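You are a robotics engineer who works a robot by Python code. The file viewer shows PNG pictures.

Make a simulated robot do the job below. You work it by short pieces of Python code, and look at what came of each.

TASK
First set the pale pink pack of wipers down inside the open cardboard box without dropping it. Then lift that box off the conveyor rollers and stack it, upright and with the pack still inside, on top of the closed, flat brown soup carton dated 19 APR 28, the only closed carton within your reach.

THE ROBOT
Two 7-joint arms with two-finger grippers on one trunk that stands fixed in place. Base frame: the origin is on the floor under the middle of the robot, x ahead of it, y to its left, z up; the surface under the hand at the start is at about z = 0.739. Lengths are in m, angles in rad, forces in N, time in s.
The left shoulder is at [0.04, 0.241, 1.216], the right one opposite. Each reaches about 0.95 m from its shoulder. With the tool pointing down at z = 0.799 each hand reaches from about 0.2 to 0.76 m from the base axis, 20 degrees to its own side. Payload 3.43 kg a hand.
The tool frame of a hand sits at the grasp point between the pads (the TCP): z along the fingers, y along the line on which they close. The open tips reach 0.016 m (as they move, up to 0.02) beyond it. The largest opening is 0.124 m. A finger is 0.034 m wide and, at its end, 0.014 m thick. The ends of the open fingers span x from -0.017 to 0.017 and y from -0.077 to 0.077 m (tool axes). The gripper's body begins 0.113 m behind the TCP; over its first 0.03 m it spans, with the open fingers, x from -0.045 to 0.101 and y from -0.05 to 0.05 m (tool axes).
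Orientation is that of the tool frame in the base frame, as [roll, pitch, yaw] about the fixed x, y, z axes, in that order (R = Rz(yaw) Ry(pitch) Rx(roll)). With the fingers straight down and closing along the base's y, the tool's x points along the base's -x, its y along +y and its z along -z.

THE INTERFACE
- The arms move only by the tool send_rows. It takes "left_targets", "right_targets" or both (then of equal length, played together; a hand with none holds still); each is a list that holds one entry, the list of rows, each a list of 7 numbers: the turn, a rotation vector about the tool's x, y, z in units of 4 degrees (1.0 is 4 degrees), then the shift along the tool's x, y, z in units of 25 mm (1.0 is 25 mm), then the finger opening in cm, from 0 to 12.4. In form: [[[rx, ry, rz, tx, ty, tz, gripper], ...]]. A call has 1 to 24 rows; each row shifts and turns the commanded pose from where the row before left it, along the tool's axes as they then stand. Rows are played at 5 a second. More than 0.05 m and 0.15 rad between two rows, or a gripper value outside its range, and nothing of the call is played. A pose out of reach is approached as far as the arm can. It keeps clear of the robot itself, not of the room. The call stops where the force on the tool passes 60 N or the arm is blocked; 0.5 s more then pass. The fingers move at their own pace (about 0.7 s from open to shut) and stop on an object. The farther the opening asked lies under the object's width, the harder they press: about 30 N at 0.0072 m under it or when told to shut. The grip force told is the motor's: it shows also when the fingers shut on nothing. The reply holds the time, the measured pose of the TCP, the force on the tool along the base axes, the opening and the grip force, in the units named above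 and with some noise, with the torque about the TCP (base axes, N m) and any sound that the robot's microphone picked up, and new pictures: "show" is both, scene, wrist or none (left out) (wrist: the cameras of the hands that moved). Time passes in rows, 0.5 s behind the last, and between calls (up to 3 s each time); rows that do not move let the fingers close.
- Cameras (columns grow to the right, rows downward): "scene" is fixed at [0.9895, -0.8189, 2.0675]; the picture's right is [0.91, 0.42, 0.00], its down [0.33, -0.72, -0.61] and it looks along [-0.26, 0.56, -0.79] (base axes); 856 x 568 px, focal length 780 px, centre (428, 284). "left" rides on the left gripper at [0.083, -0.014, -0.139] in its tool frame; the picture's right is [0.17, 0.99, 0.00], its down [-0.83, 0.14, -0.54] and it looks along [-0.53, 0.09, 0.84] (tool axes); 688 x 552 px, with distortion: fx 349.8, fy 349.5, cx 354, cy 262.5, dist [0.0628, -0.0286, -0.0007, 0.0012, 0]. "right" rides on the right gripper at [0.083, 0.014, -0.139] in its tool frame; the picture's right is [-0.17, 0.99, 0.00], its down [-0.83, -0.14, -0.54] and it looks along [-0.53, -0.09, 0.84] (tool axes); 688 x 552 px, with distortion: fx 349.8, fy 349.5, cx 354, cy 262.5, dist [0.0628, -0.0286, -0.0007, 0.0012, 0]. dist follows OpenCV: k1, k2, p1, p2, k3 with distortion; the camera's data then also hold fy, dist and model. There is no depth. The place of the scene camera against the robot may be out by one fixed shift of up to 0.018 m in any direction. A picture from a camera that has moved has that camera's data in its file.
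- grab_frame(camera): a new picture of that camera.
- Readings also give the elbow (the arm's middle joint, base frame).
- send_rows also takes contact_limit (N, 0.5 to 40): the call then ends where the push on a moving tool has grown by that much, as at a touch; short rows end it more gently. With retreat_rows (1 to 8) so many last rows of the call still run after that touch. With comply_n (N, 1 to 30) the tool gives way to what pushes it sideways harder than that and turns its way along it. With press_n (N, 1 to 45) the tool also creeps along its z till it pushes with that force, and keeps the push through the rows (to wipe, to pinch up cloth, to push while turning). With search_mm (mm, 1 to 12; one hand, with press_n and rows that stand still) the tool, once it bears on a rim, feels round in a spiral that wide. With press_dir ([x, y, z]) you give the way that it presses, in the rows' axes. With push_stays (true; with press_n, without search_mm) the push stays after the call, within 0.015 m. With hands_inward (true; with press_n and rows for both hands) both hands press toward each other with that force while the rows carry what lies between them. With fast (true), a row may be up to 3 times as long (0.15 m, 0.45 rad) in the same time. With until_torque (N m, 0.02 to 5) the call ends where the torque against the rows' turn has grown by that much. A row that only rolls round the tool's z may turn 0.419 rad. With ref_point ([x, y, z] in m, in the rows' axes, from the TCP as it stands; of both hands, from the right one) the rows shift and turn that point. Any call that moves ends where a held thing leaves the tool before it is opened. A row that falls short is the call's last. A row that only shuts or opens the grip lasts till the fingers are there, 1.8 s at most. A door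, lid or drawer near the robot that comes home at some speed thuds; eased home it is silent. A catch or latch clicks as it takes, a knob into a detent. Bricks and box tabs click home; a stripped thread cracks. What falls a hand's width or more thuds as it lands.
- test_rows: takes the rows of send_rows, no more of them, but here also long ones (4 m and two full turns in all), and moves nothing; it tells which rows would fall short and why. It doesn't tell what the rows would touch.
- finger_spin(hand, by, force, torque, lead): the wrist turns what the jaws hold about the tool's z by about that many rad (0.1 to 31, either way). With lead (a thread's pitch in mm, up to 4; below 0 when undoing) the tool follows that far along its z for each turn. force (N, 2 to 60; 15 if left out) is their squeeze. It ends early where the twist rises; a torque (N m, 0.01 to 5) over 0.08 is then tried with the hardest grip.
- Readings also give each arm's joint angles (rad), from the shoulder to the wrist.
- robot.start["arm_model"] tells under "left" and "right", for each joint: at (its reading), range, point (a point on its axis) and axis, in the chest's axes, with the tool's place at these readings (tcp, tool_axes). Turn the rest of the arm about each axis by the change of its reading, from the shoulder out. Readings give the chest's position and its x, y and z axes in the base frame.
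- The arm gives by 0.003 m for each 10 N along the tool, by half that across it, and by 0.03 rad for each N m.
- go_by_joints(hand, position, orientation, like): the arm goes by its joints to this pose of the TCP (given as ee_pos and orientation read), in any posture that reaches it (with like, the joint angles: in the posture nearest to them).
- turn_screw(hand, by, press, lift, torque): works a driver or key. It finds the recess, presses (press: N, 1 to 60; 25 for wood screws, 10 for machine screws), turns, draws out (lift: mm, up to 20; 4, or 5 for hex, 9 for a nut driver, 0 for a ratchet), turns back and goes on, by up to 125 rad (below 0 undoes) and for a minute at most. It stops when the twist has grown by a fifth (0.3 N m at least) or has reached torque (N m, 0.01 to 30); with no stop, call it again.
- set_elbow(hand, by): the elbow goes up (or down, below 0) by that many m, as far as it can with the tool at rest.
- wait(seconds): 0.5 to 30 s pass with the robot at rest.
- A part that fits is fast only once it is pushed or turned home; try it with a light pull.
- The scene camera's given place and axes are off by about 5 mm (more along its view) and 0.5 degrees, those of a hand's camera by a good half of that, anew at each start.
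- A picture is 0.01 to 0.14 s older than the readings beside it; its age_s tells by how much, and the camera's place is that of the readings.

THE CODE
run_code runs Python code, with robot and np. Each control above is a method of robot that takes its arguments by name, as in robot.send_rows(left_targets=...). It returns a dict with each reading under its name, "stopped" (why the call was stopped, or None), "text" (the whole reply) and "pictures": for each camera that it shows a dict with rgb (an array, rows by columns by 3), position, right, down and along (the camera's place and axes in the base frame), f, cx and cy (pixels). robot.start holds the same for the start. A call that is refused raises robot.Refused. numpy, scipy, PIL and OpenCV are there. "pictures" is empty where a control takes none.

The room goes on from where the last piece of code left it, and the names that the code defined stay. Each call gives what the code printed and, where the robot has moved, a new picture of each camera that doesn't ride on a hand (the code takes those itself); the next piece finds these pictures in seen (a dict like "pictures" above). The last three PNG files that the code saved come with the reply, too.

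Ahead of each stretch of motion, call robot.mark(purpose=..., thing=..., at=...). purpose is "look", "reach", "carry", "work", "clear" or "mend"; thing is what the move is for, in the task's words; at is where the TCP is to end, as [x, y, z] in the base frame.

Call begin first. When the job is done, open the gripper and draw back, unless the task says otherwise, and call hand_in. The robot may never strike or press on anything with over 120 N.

Request:
begin()

```text
The code runs in /workdir/runs/start0.
time: 0.0
left_ee_pos: [0.6599, 0.2039, 1.2399]
left_orientation: [-3.141, 0.0, 3.012]
left_contact_force: [0.3, -0.1, 0.1]
left_torque: [0.01, -0.01, 0.02]
left_finger_gap: 0.1238
left_grasp_force: 0.2
left_joint angles: [1.93, 0.281, -1.415, 0.714, -2.637, 2.655, 2.374]
left_elbow: [0.3757, 0.3145, 1.3449]
right_ee_pos: [0.2903, -0.177, 1.2194]
right_orientation: [3.139, -0.003, 3.013]
right_contact_force: [-0.1, 0.2, 0.2]
right_torque: [0.01, -0.01, -0.01]
right_finger_gap: 0.124
right_grasp_force: 0.0
right_joint angles: [2.073, 0.834, -1.251, 2.253, -1.71, 2.339, -2.297]
right_elbow: [0.2721, -0.495, 1.3529]
chest position: [0.0001, 0.0001, 1.2145]
chest axes: [[1.0, 0.0, 0.0], [0.0, 1.0, 0.0], [0.0, 0.0, 1.0]]
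at 0 s; pictures: scene
```

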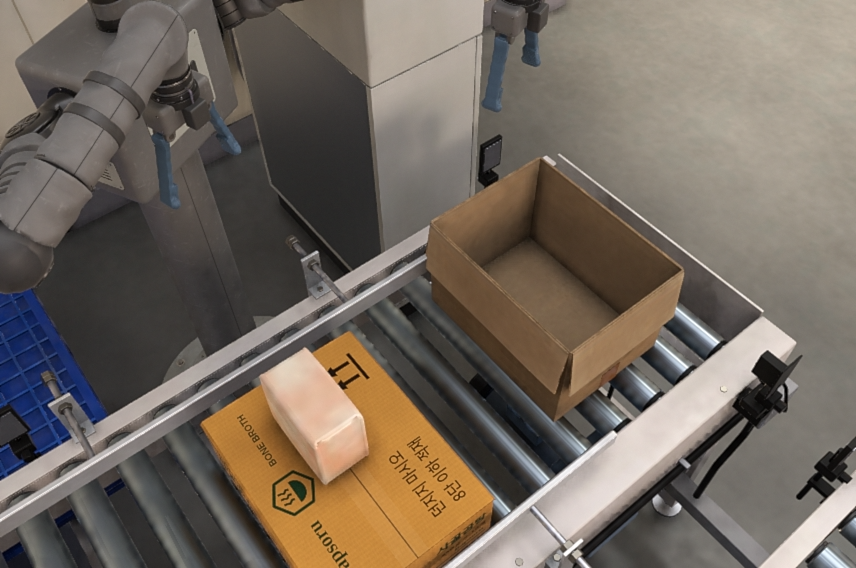

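```python
from PIL import Image
import cv2, json
print(robot.start.keys())
print(robot.start['arm_model'])
P={}
for c in ['scene','left','right']:
    r=robot.grab_frame(camera=c)
    p=r['pictures'][c]; P[c]=p
    print(c,{k:v for k,v in p.items() if k!='rgb'})
    im=Image.fromarray(p['rgb'])
    im=im.resize((im.width*2,im.height*2),Image.LANCZOS)
    im.save(f'{c}0.png')
print(r['text'])
```

```text
dict_keys(['stopped', 'text', 'time', 'left_ee_pos', 'left_orientation', 'left_contact_force', 'left_torque', 'left_finger_gap', 'left_grasp_force', 'left_joint angles', 'left_elbow', 'right_ee_pos', 'right_orientation', 'right_contact_force', 'right_torque', 'right_finger_gap', 'right_grasp_force', 'right_joint angles', 'right_elbow', 'chest position', 'chest axes', 'pictures', 'arm_model'])
{'left': {'at': [1.92964, 0.281, -1.41599, 0.71454, -2.63737, 2.65465, 2.37382], 'range': [[-1.15192, 2.96706], [-0.40143, 2.56563], [-2.56563, 2.56563], [0.03491, 2.51327], [-2.86234, 2.86234], [-2.86234, 2.86234], [-3.00197, 3.00197]], 'point': [[0.04, 0.1683, 0.0], [0.04, 0.2412, 0.0], [0.1388, 0.2717, 0.0371], [0.3758, 0.3131, 0.1311], [0.4759, 0.2973, 0.1763], [0.6597, 0.2039, 0.2696], [0.6597, 0.2039, 0.2146]], 'axis': [[0.0, -1.0, 0.0], [-0.3512, 0.0, 0.9363], [-0.8996, -0.2772, -0.3374], [0.387, -0.1482, -0.9101], [-0.8121, 0.4126, -0.4125], [-0.517, 0.6947, 0.5001], [0.0, 0.0001, 1.0]], 'slides': [False, False, False, False, False, False, False], 'tcp': [0.6597, 0.2039, 0.0246], 'tool_axes': [[-0.9918, 0.1276, 0.0], [0.1276, 0.9918, -0.0001], [0.0, -0.0001, -1.0]]}, 'right': {'at': [2.07363, 0.83479, -1.25123, 2.2527, -1.71112, 2.33874, -2.29773], 'range': [[-1.15192, 2.96706], [-0.40143, 2.56563], [-2.56563, 2.56563], [0.03491, 2.51327], [-2.86234, 2.86234], [-2.86234, 2.86234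], [-3.00197, 3.00197]], 'point': [[0.04, -0.1684, 0.0], [0.04, -0.2413, 0.0], [0.1046, -0.3227, 0.0355], [0.27, -0.4928, 0.1377], [0.2924, -0.3958, 0.1867], [0.2902, -0.1782, 0.2485], [0.2902, -0.178, 0.1935]], 'axis': [[0.0, -1.0, 0.0], [0.4819, 0.0, -0.8762], [0.5882, -0.7412, 0.3235], [-0.6615, -0.2109, 0.7196], [-0.0096, 0.9619, 0.2731], [-0.5676, 0.6556, -0.498], [-0.001, 0.0025, -1.0]], 'slides': [False, False, False, False, False, False, False], 'tcp': [0.29, -0.1776, 0.0035], 'tool_axes': [[-0.9916, 0.1296, 0.0013], [0.1296, 0.9916, 0.0023], [-0.001, 0.0025, -1.0]]}}
scene {'position': array([ 0.9895, -0.8189,  2.0675]), 'right': array([0.9081, 0.4188, 0.    ]), 'down': array([ 0.3314, -0.7187, -0.6113]), 'along': array([-0.256 ,  0.5551, -0.7914]), 'f': 780.3, 'cx': 428.0, 'cy': 284.0, 'age_s': 0.094}
left {'position': array([0.5757, 0.2011, 1.3795]), 'right': array([-3.930e-02,  9.993e-01,  5.000e-04]), 'down': array([0.8407, 0.0328, 0.5405]), 'along': array([ 0.5401,  0.0216, -0.8414]), 'f': 349.8, 'cx': 354.0, 'cy': 262.5, 'fy': 349.5, 'dist': array([ 0.0628, -0.0286, -0.0007,  0.0012,  0.    ]), 'model': 'radial', 'age_s': 0.047}
right {'position': array([ 0.2101, -0.1532,  1.3577]), 'right': array([0.2922, 0.9564, 0.0036]), 'down': array([ 0.8055, -0.2481,  0.5382]), 'along': array([ 0.5157, -0.1544, -0.8428]), 'f': 349.8, 'cx': 354.0, 'cy': 262.5, 'fy': 349.5, 'dist': array([ 0.0628, -0.0286, -0.0007,  0.0012,  0.    ]), 'model': 'radial', 'age_s': 0.044}
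taken
at 0 s; pictures: scene0.png, left0.png, right0.png
```

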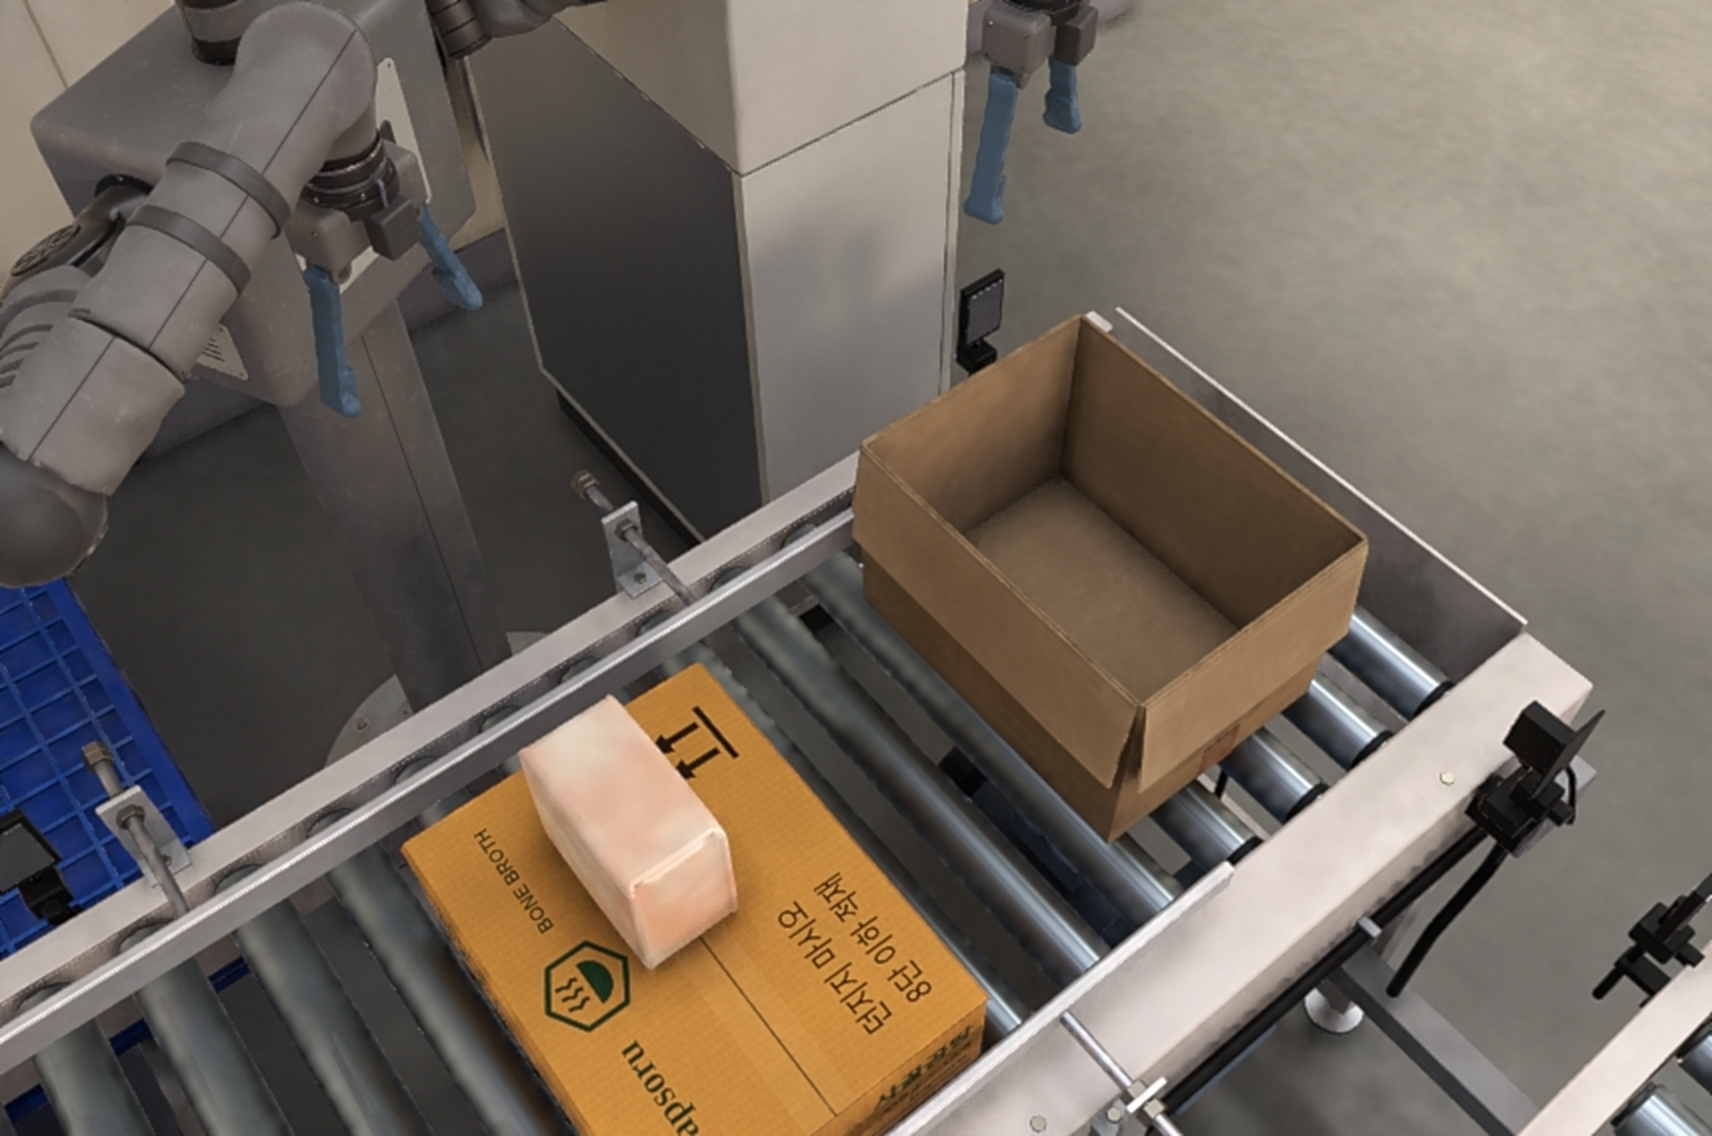

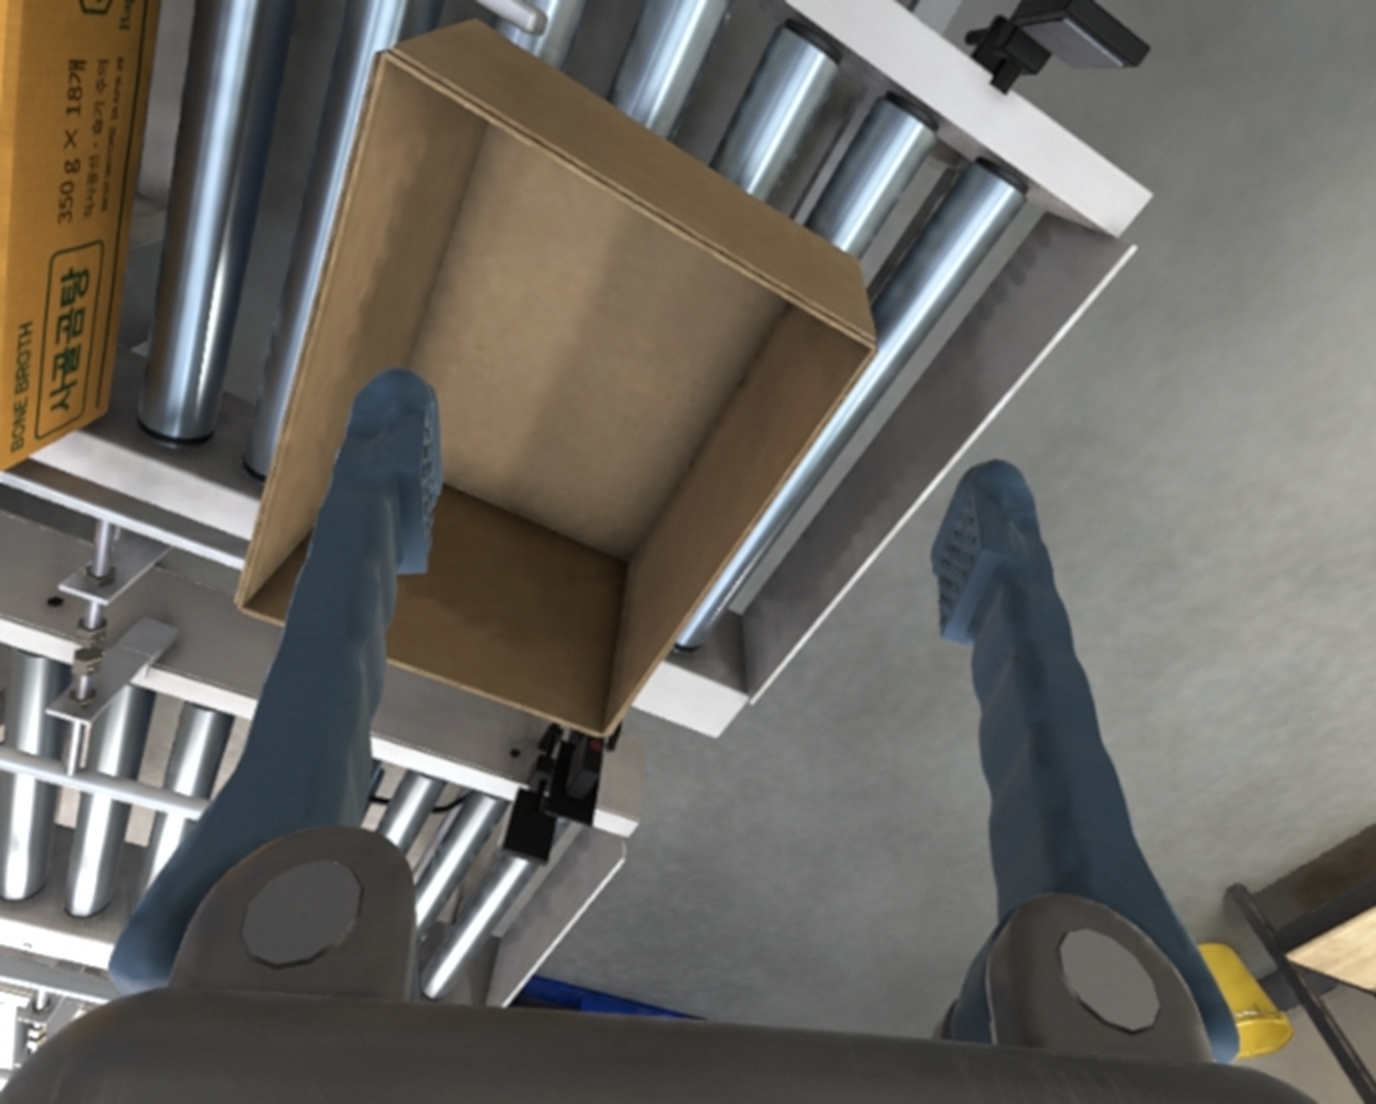

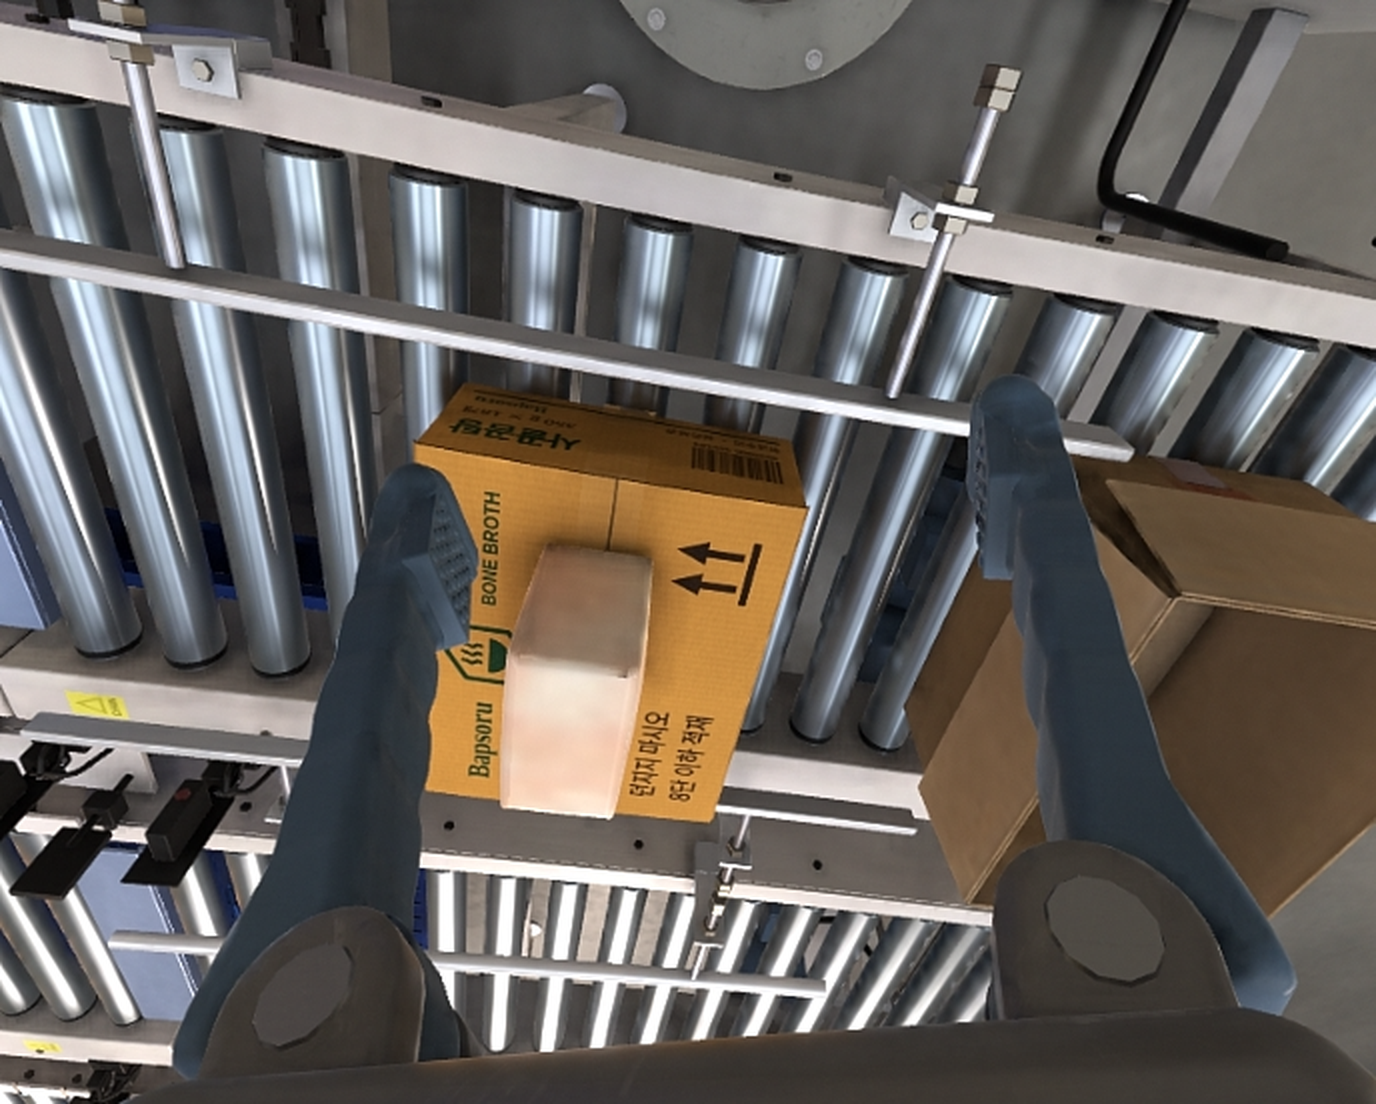

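```python
def ray(p,uv):
    u,v=uv
    if 'dist' in p:
        K=np.array([[p['f'],0,p['cx']],[0,p['fy'],p['cy']],[0,0,1.]])
        xy=cv2.undistortPointsIter(np.array([[[u,v]]],float),K,np.array(p['dist'],float),None,None,(cv2.TERM_CRITERIA_COUNT|cv2.TERM_CRITERIA_EPS,100,1e-9))[0,0]
    else:
        xy=[(u-p['cx'])/p['f'],(v-p['cy'])/p['f']]
    d=p['right']*xy[0]+p['down']*xy[1]+p['along']
    return np.array(p['position']),d/np.linalg.norm(d)
def proj(p,X):
    d=np.array(X)-p['position']
    c=np.array([d@p['right'],d@p['down'],d@p['along']])
    if 'dist' in p:
        K=np.array([[p['f'],0,p['cx']],[0,p['fy'],p['cy']],[0,0,1.]])
        return cv2.projectPoints(c.reshape(1,3),np.zeros(3),np.zeros(3),K,np.array(p['dist'],float))[0].ravel()
    return np.array([p['cx']+p['f']*c[0]/c[2],p['cy']+p['f']*c[1]/c[2]])
def tri(obs):
    A=np.zeros((3,3));b=np.zeros(3);R=[]
    for p,uv in obs:
        o,d=ray(p,uv);M=np.eye(3)-np.outer(d,d);A+=M;b+=M@o;R.append((M,o))
    X=np.linalg.solve(A,b)
    return X,[round(float(np.linalg.norm(M@(X-o))),4) for M,o in R]
def onz(p,uv,z):
    o,d=ray(p,uv);return o+d*(z-o[2])/d[2]
np.set_printoptions(precision=4,suppress=True)
h=lambda u,v:((u+.5)/2-.5,(v+.5)/2-.5)
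S,L,Rr=P['scene'],P['left'],P['right']
print('A',tri([(S,h(862,443)),(L,h(385,52)),(Rr,h(1178,597))]))
print('A LR',tri([(L,h(385,52)),(Rr,h(1178,597))]))
print('B',tri([(S,h(1083,315)),(L,h(873,346))]))
print('C',tri([(S,h(1367,541)),(L,h(607,735))]))
print('D',tri([(S,h(1141,706)),(L,h(241,606))]))
print('Bfloor',onz(S,h(1060,475),0.743))
print('Cfloor',onz(L,h(627,561),0.743))
print('carton near right',tri([(S,h(402,847)),(Rr,h(415,440))]))
print('carton near left',tri([(S,h(698,662)),(Rr,h(806,506))]))
print('carton far left',tri([(S,h(987,998)),(Rr,h(712,821))]))
print('pack near right',tri([(S,h(520,752)),(Rr,h(510,655))]))
print('pack near left',tri([(S,h(612,696)),(Rr,h(640,675))]))
print('pack far left',tri([(S,h(722,829)),(Rr,h(612,817))]))
print('pack far right',tri([(S,h(632,889)),(Rr,h(502,808))]))
def crop(p,box,s,name):
    im=Image.fromarray(p['rgb']).crop(box); im=im.resize((im.width*s,im.height*s),Image.BICUBIC); im.save(name)
crop(S,(400,130,720,440),4,'a.png')
crop(S,(180,310,520,568),4,'b.png')
crop(Rr,(190,170,688,480),3,'c.png')
```

```text
A (array([0.5808, 0.0597, 0.9944]), [0.0096, 0.0049, 0.0063])
A LR (array([0.5771, 0.0552, 0.9913]), [0.0, 0.0])
B (array([0.7079, 0.3034, 0.9983]), [0.0101, 0.0101])
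C (array([1.0337, 0.141 , 0.9957]), [0.0071, 0.0071])
D (array([ 0.9064, -0.1048,  0.9978]), [0.0071, 0.0071])
Bfloor [0.7132 0.3266 0.743 ]
Cfloor [1.035  0.1283 0.743 ]
carton near right (array([ 0.3728, -0.4217,  0.8779]), [0.009, 0.009])
carton near left (array([ 0.5146, -0.1537,  0.8784]), [0.0091, 0.0091])
carton far left (array([ 0.876 , -0.3426,  0.8821]), [0.0087, 0.0087])
pack near right (array([ 0.4818, -0.3623,  1.0168]), [0.0081, 0.0081])
pack near left (array([ 0.5228, -0.2881,  1.0178]), [0.0074, 0.0074])
pack far left (array([ 0.6579, -0.3585,  1.0191]), [0.0088, 0.0088])
pack far right (array([ 0.6199, -0.4309,  1.0211]), [0.0102, 0.0102])
at 0 s; pictures: a.png, b.png, c.png
```

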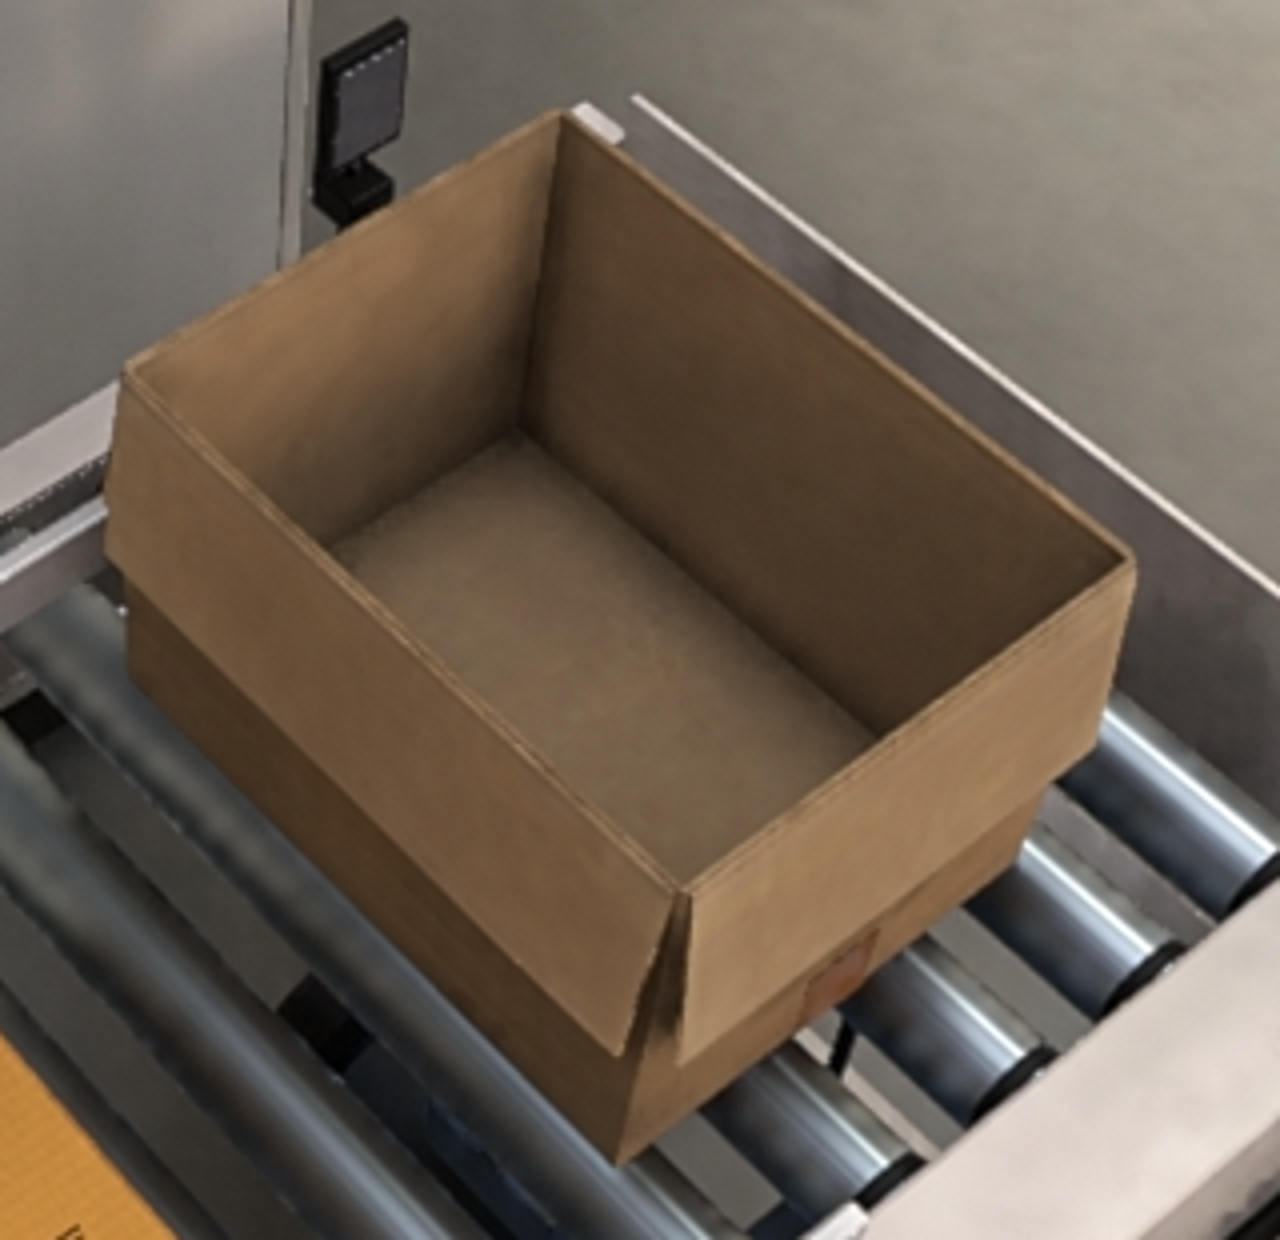

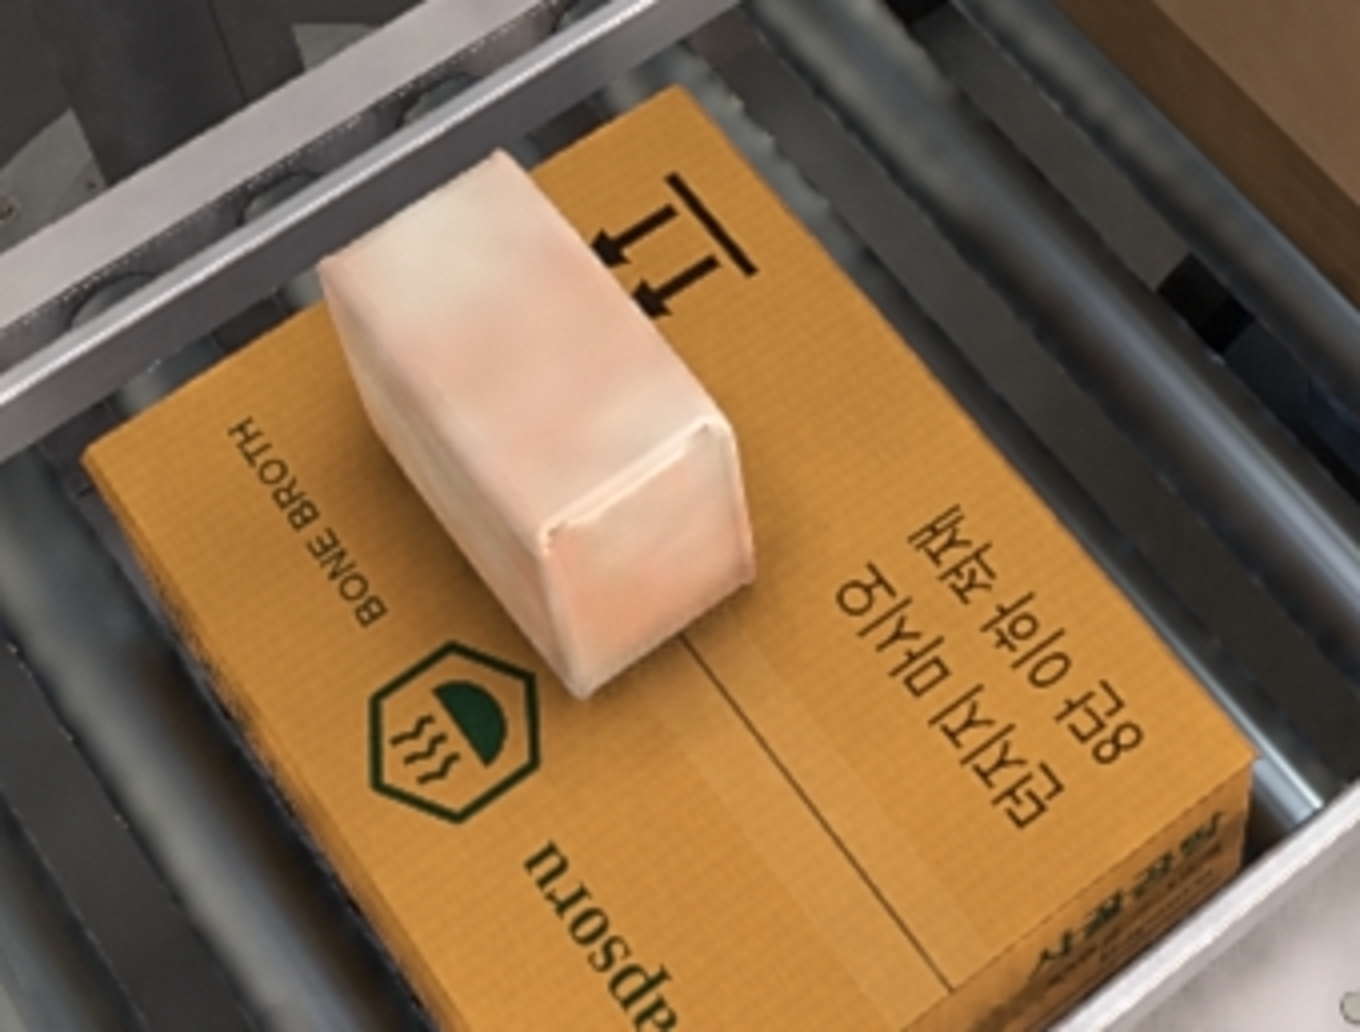

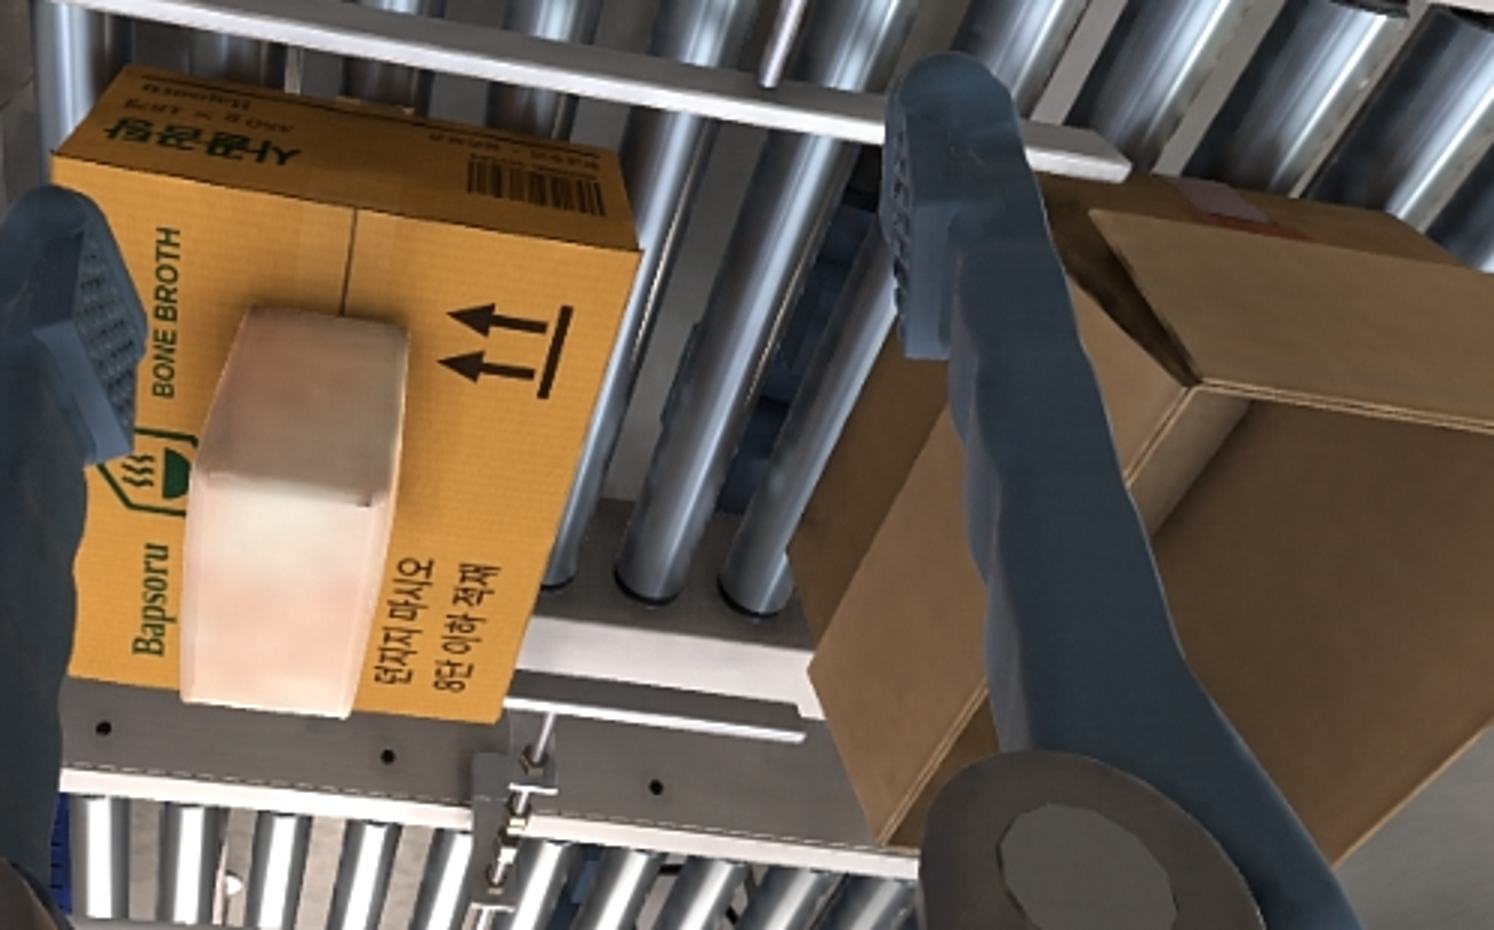

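```python
crop(S,(120,0,270,220),6,'a.png')
crop(S,(460,0,580,130),8,'b.png')
a=Image.fromarray(L['rgb']).crop((440,210,560,350)).resize((720,840),Image.BICUBIC)
b=Image.fromarray(Rr['rgb']).crop((450,170,570,310)).resize((720,840),Image.BICUBIC)
c=Image.new('RGB',(1440,840));c.paste(a,(0,0));c.paste(b,(720,0));c.save('c.png')
```

```text
at 0 s; pictures: a.png, b.png, c.png
```

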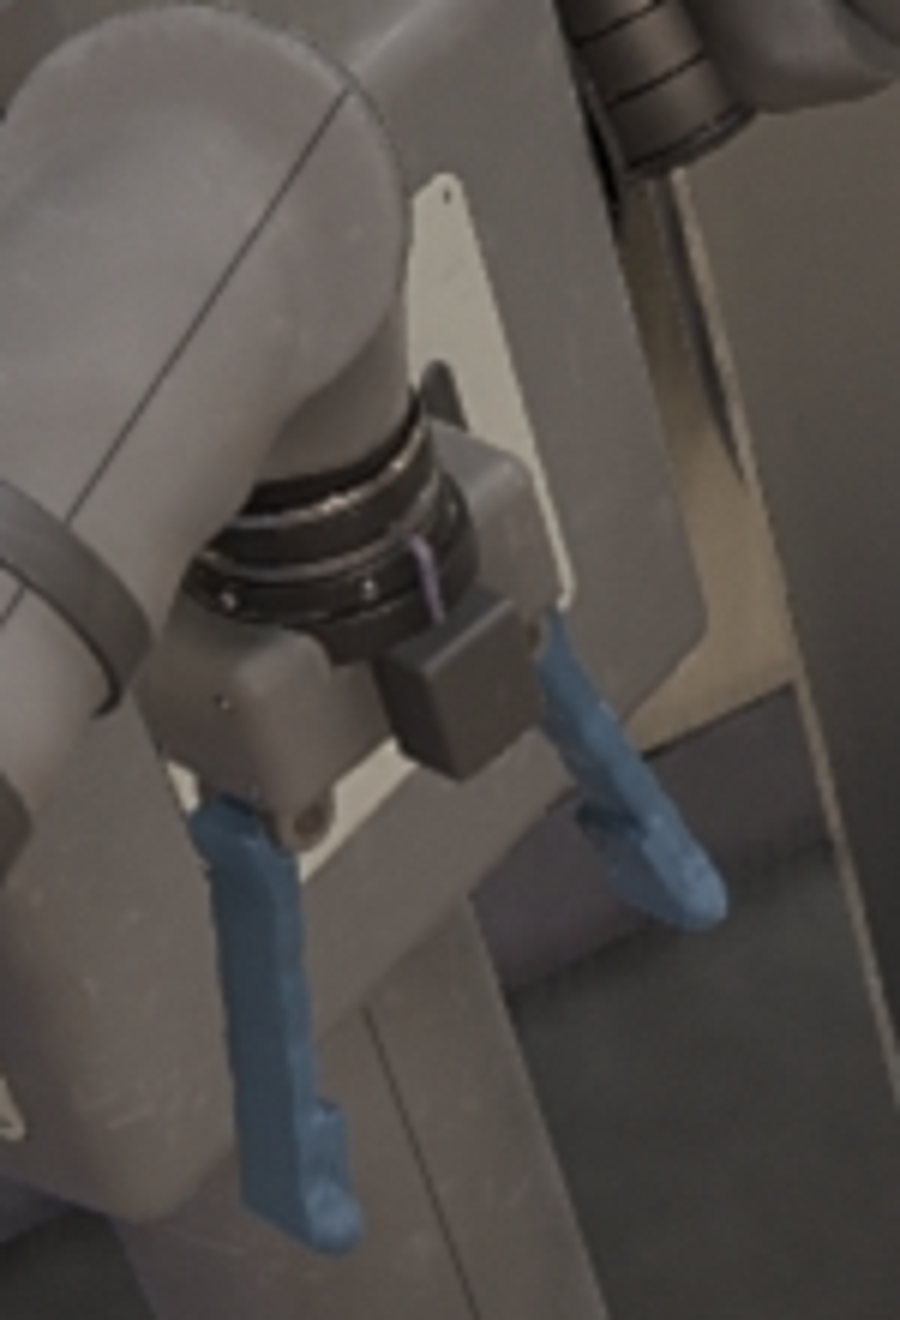

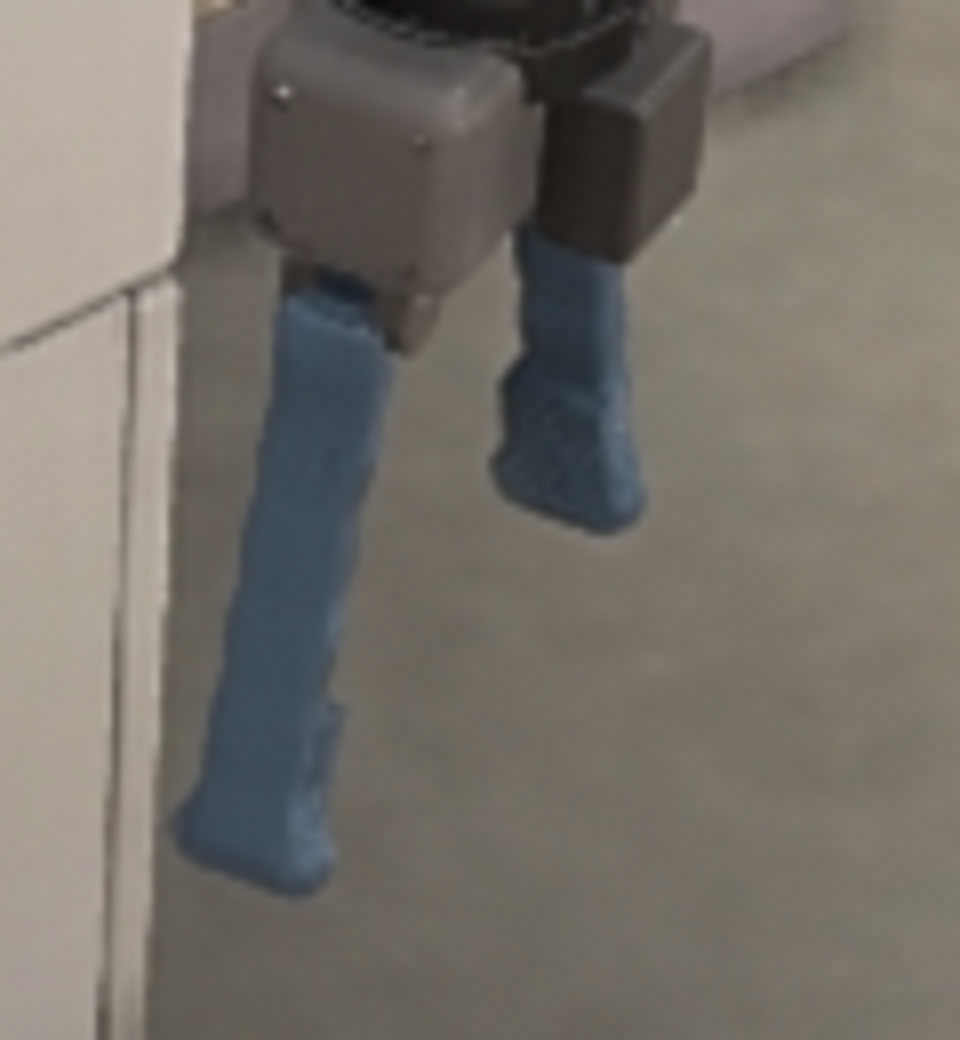

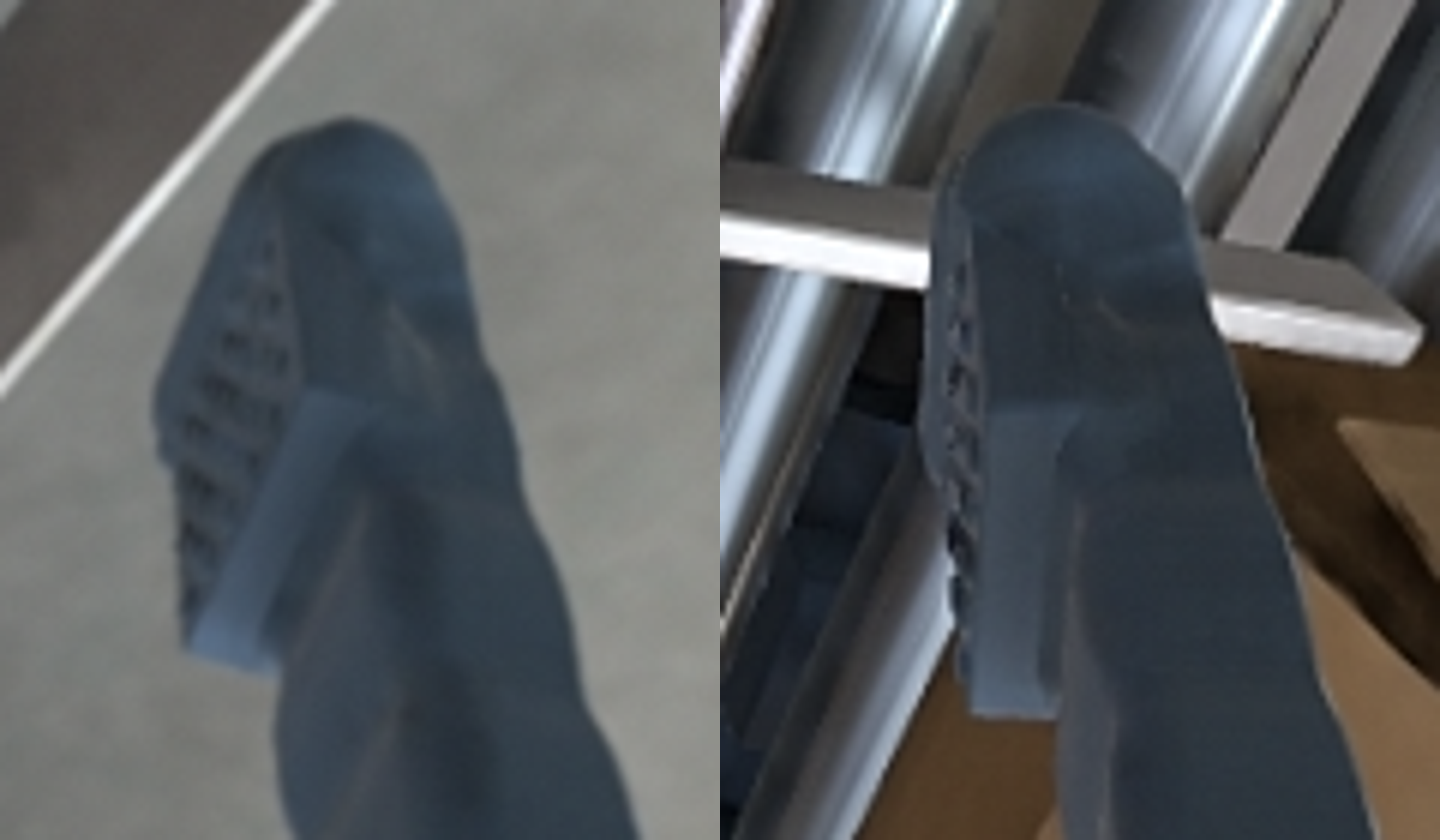

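```python
from scipy.spatial.transform import Rotation as Rot
from scipy.optimize import least_squares, minimize
st=robot.start
def pose(r,hand): return np.array(r[hand+'_ee_pos']),Rot.from_euler('xyz',r[hand+'_orientation']).as_matrix()
def totool(p,pos,R):
    q=dict(p);q['position']=R.T@(p['position']-pos)
    for k in['right','down','along']:q[k]=R.T@p[k]
    return q
Lt=totool(L,*pose(st,'left'));Rt=totool(Rr,*pose(st,'right'))
cl=lambda u,v:(440+(u+.5)/6-.5,210+(v+.5)/6-.5)
cr=lambda u,v:(450+(u+.5)/6-.5,170+(v+.5)/6-.5)
print('rear near',tri([(Lt,cl(305,393)),(Rt,cr(265,402))]))
print('rear far',tri([(Lt,cl(187,650)),(Rt,cr(250,712))]))
print('front near',tri([(Lt,cl(275,200)),(Rt,cr(242,200))]))
print('pivot',tri([(Lt,h(1109,980)),(Rt,h(1105,930))]))
print('pivot2',tri([(Lt,h(303,913)),(Rt,h(303,995))]))
print('cabinet floor',onz(S,h(560,402),0),onz(S,h(690,545),0))
for z in [0.1,0.4,0.7,0.8,0.9,1.0,1.1]: print(z,onz(S,h(740,175),z),onz(S,h(765,500),z),onz(S,h(960,70),z),onz(S,h(541,368),z))
print(onz(S,h(700,540),0.1))
crop(L,(100,0,460,390),4,'a.png')
```

```text
rear near (array([ 0.0117,  0.0548, -0.0217]), [0.0, 0.0])
rear far (array([-0.0109,  0.0542, -0.0232]), [0.0004, 0.0004])
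front near (array([0.0109, 0.063 , 0.0087]), [0.0, 0.0])
pivot (array([ 0.0167,  0.0364, -0.1053]), [0.0002, 0.0002])
pivot2 (array([ 0.0122, -0.0395, -0.1031]), [0.0003, 0.0003])
cabinet floor [-0.3312  0.7533  0.    ] [0.0436 0.5588 0.    ]
0.1 [-0.2682  1.3579  0.1   ] [0.1563 0.6276 0.1   ] [-0.006   1.8625  0.1   ] [-0.3413  0.7343  0.1   ]
0.4 [-0.0764  1.026   0.4   ] [0.2833 0.407  0.4   ] [0.1458 1.4537 0.4   ] [-0.1384  0.4975  0.4   ]
0.7 [0.1154 0.6941 0.7   ] [0.4104 0.1865 0.7   ] [0.2976 1.0448 0.7   ] [0.0646 0.2607 0.7   ]
0.8 [0.1793 0.5834 0.8   ] [0.4527 0.1129 0.8   ] [0.3482 0.9085 0.8   ] [0.1322 0.1817 0.8   ]
0.9 [0.2432 0.4728 0.9   ] [0.4951 0.0394 0.9   ] [0.3988 0.7722 0.9   ] [0.1998 0.1028 0.9   ]
1.0 [0.3071 0.3622 1.    ] [ 0.5374 -0.0341  1.    ] [0.4494 0.636  1.    ] [0.2675 0.0238 1.    ]
1.1 [0.3711 0.2515 1.1   ] [ 0.5798 -0.1076  1.1   ] [0.5    0.4997 1.1   ] [ 0.3351 -0.0551  1.1   ]
[0.0991 0.5081 0.1   ]
at 0 s; pictures: a.png
```

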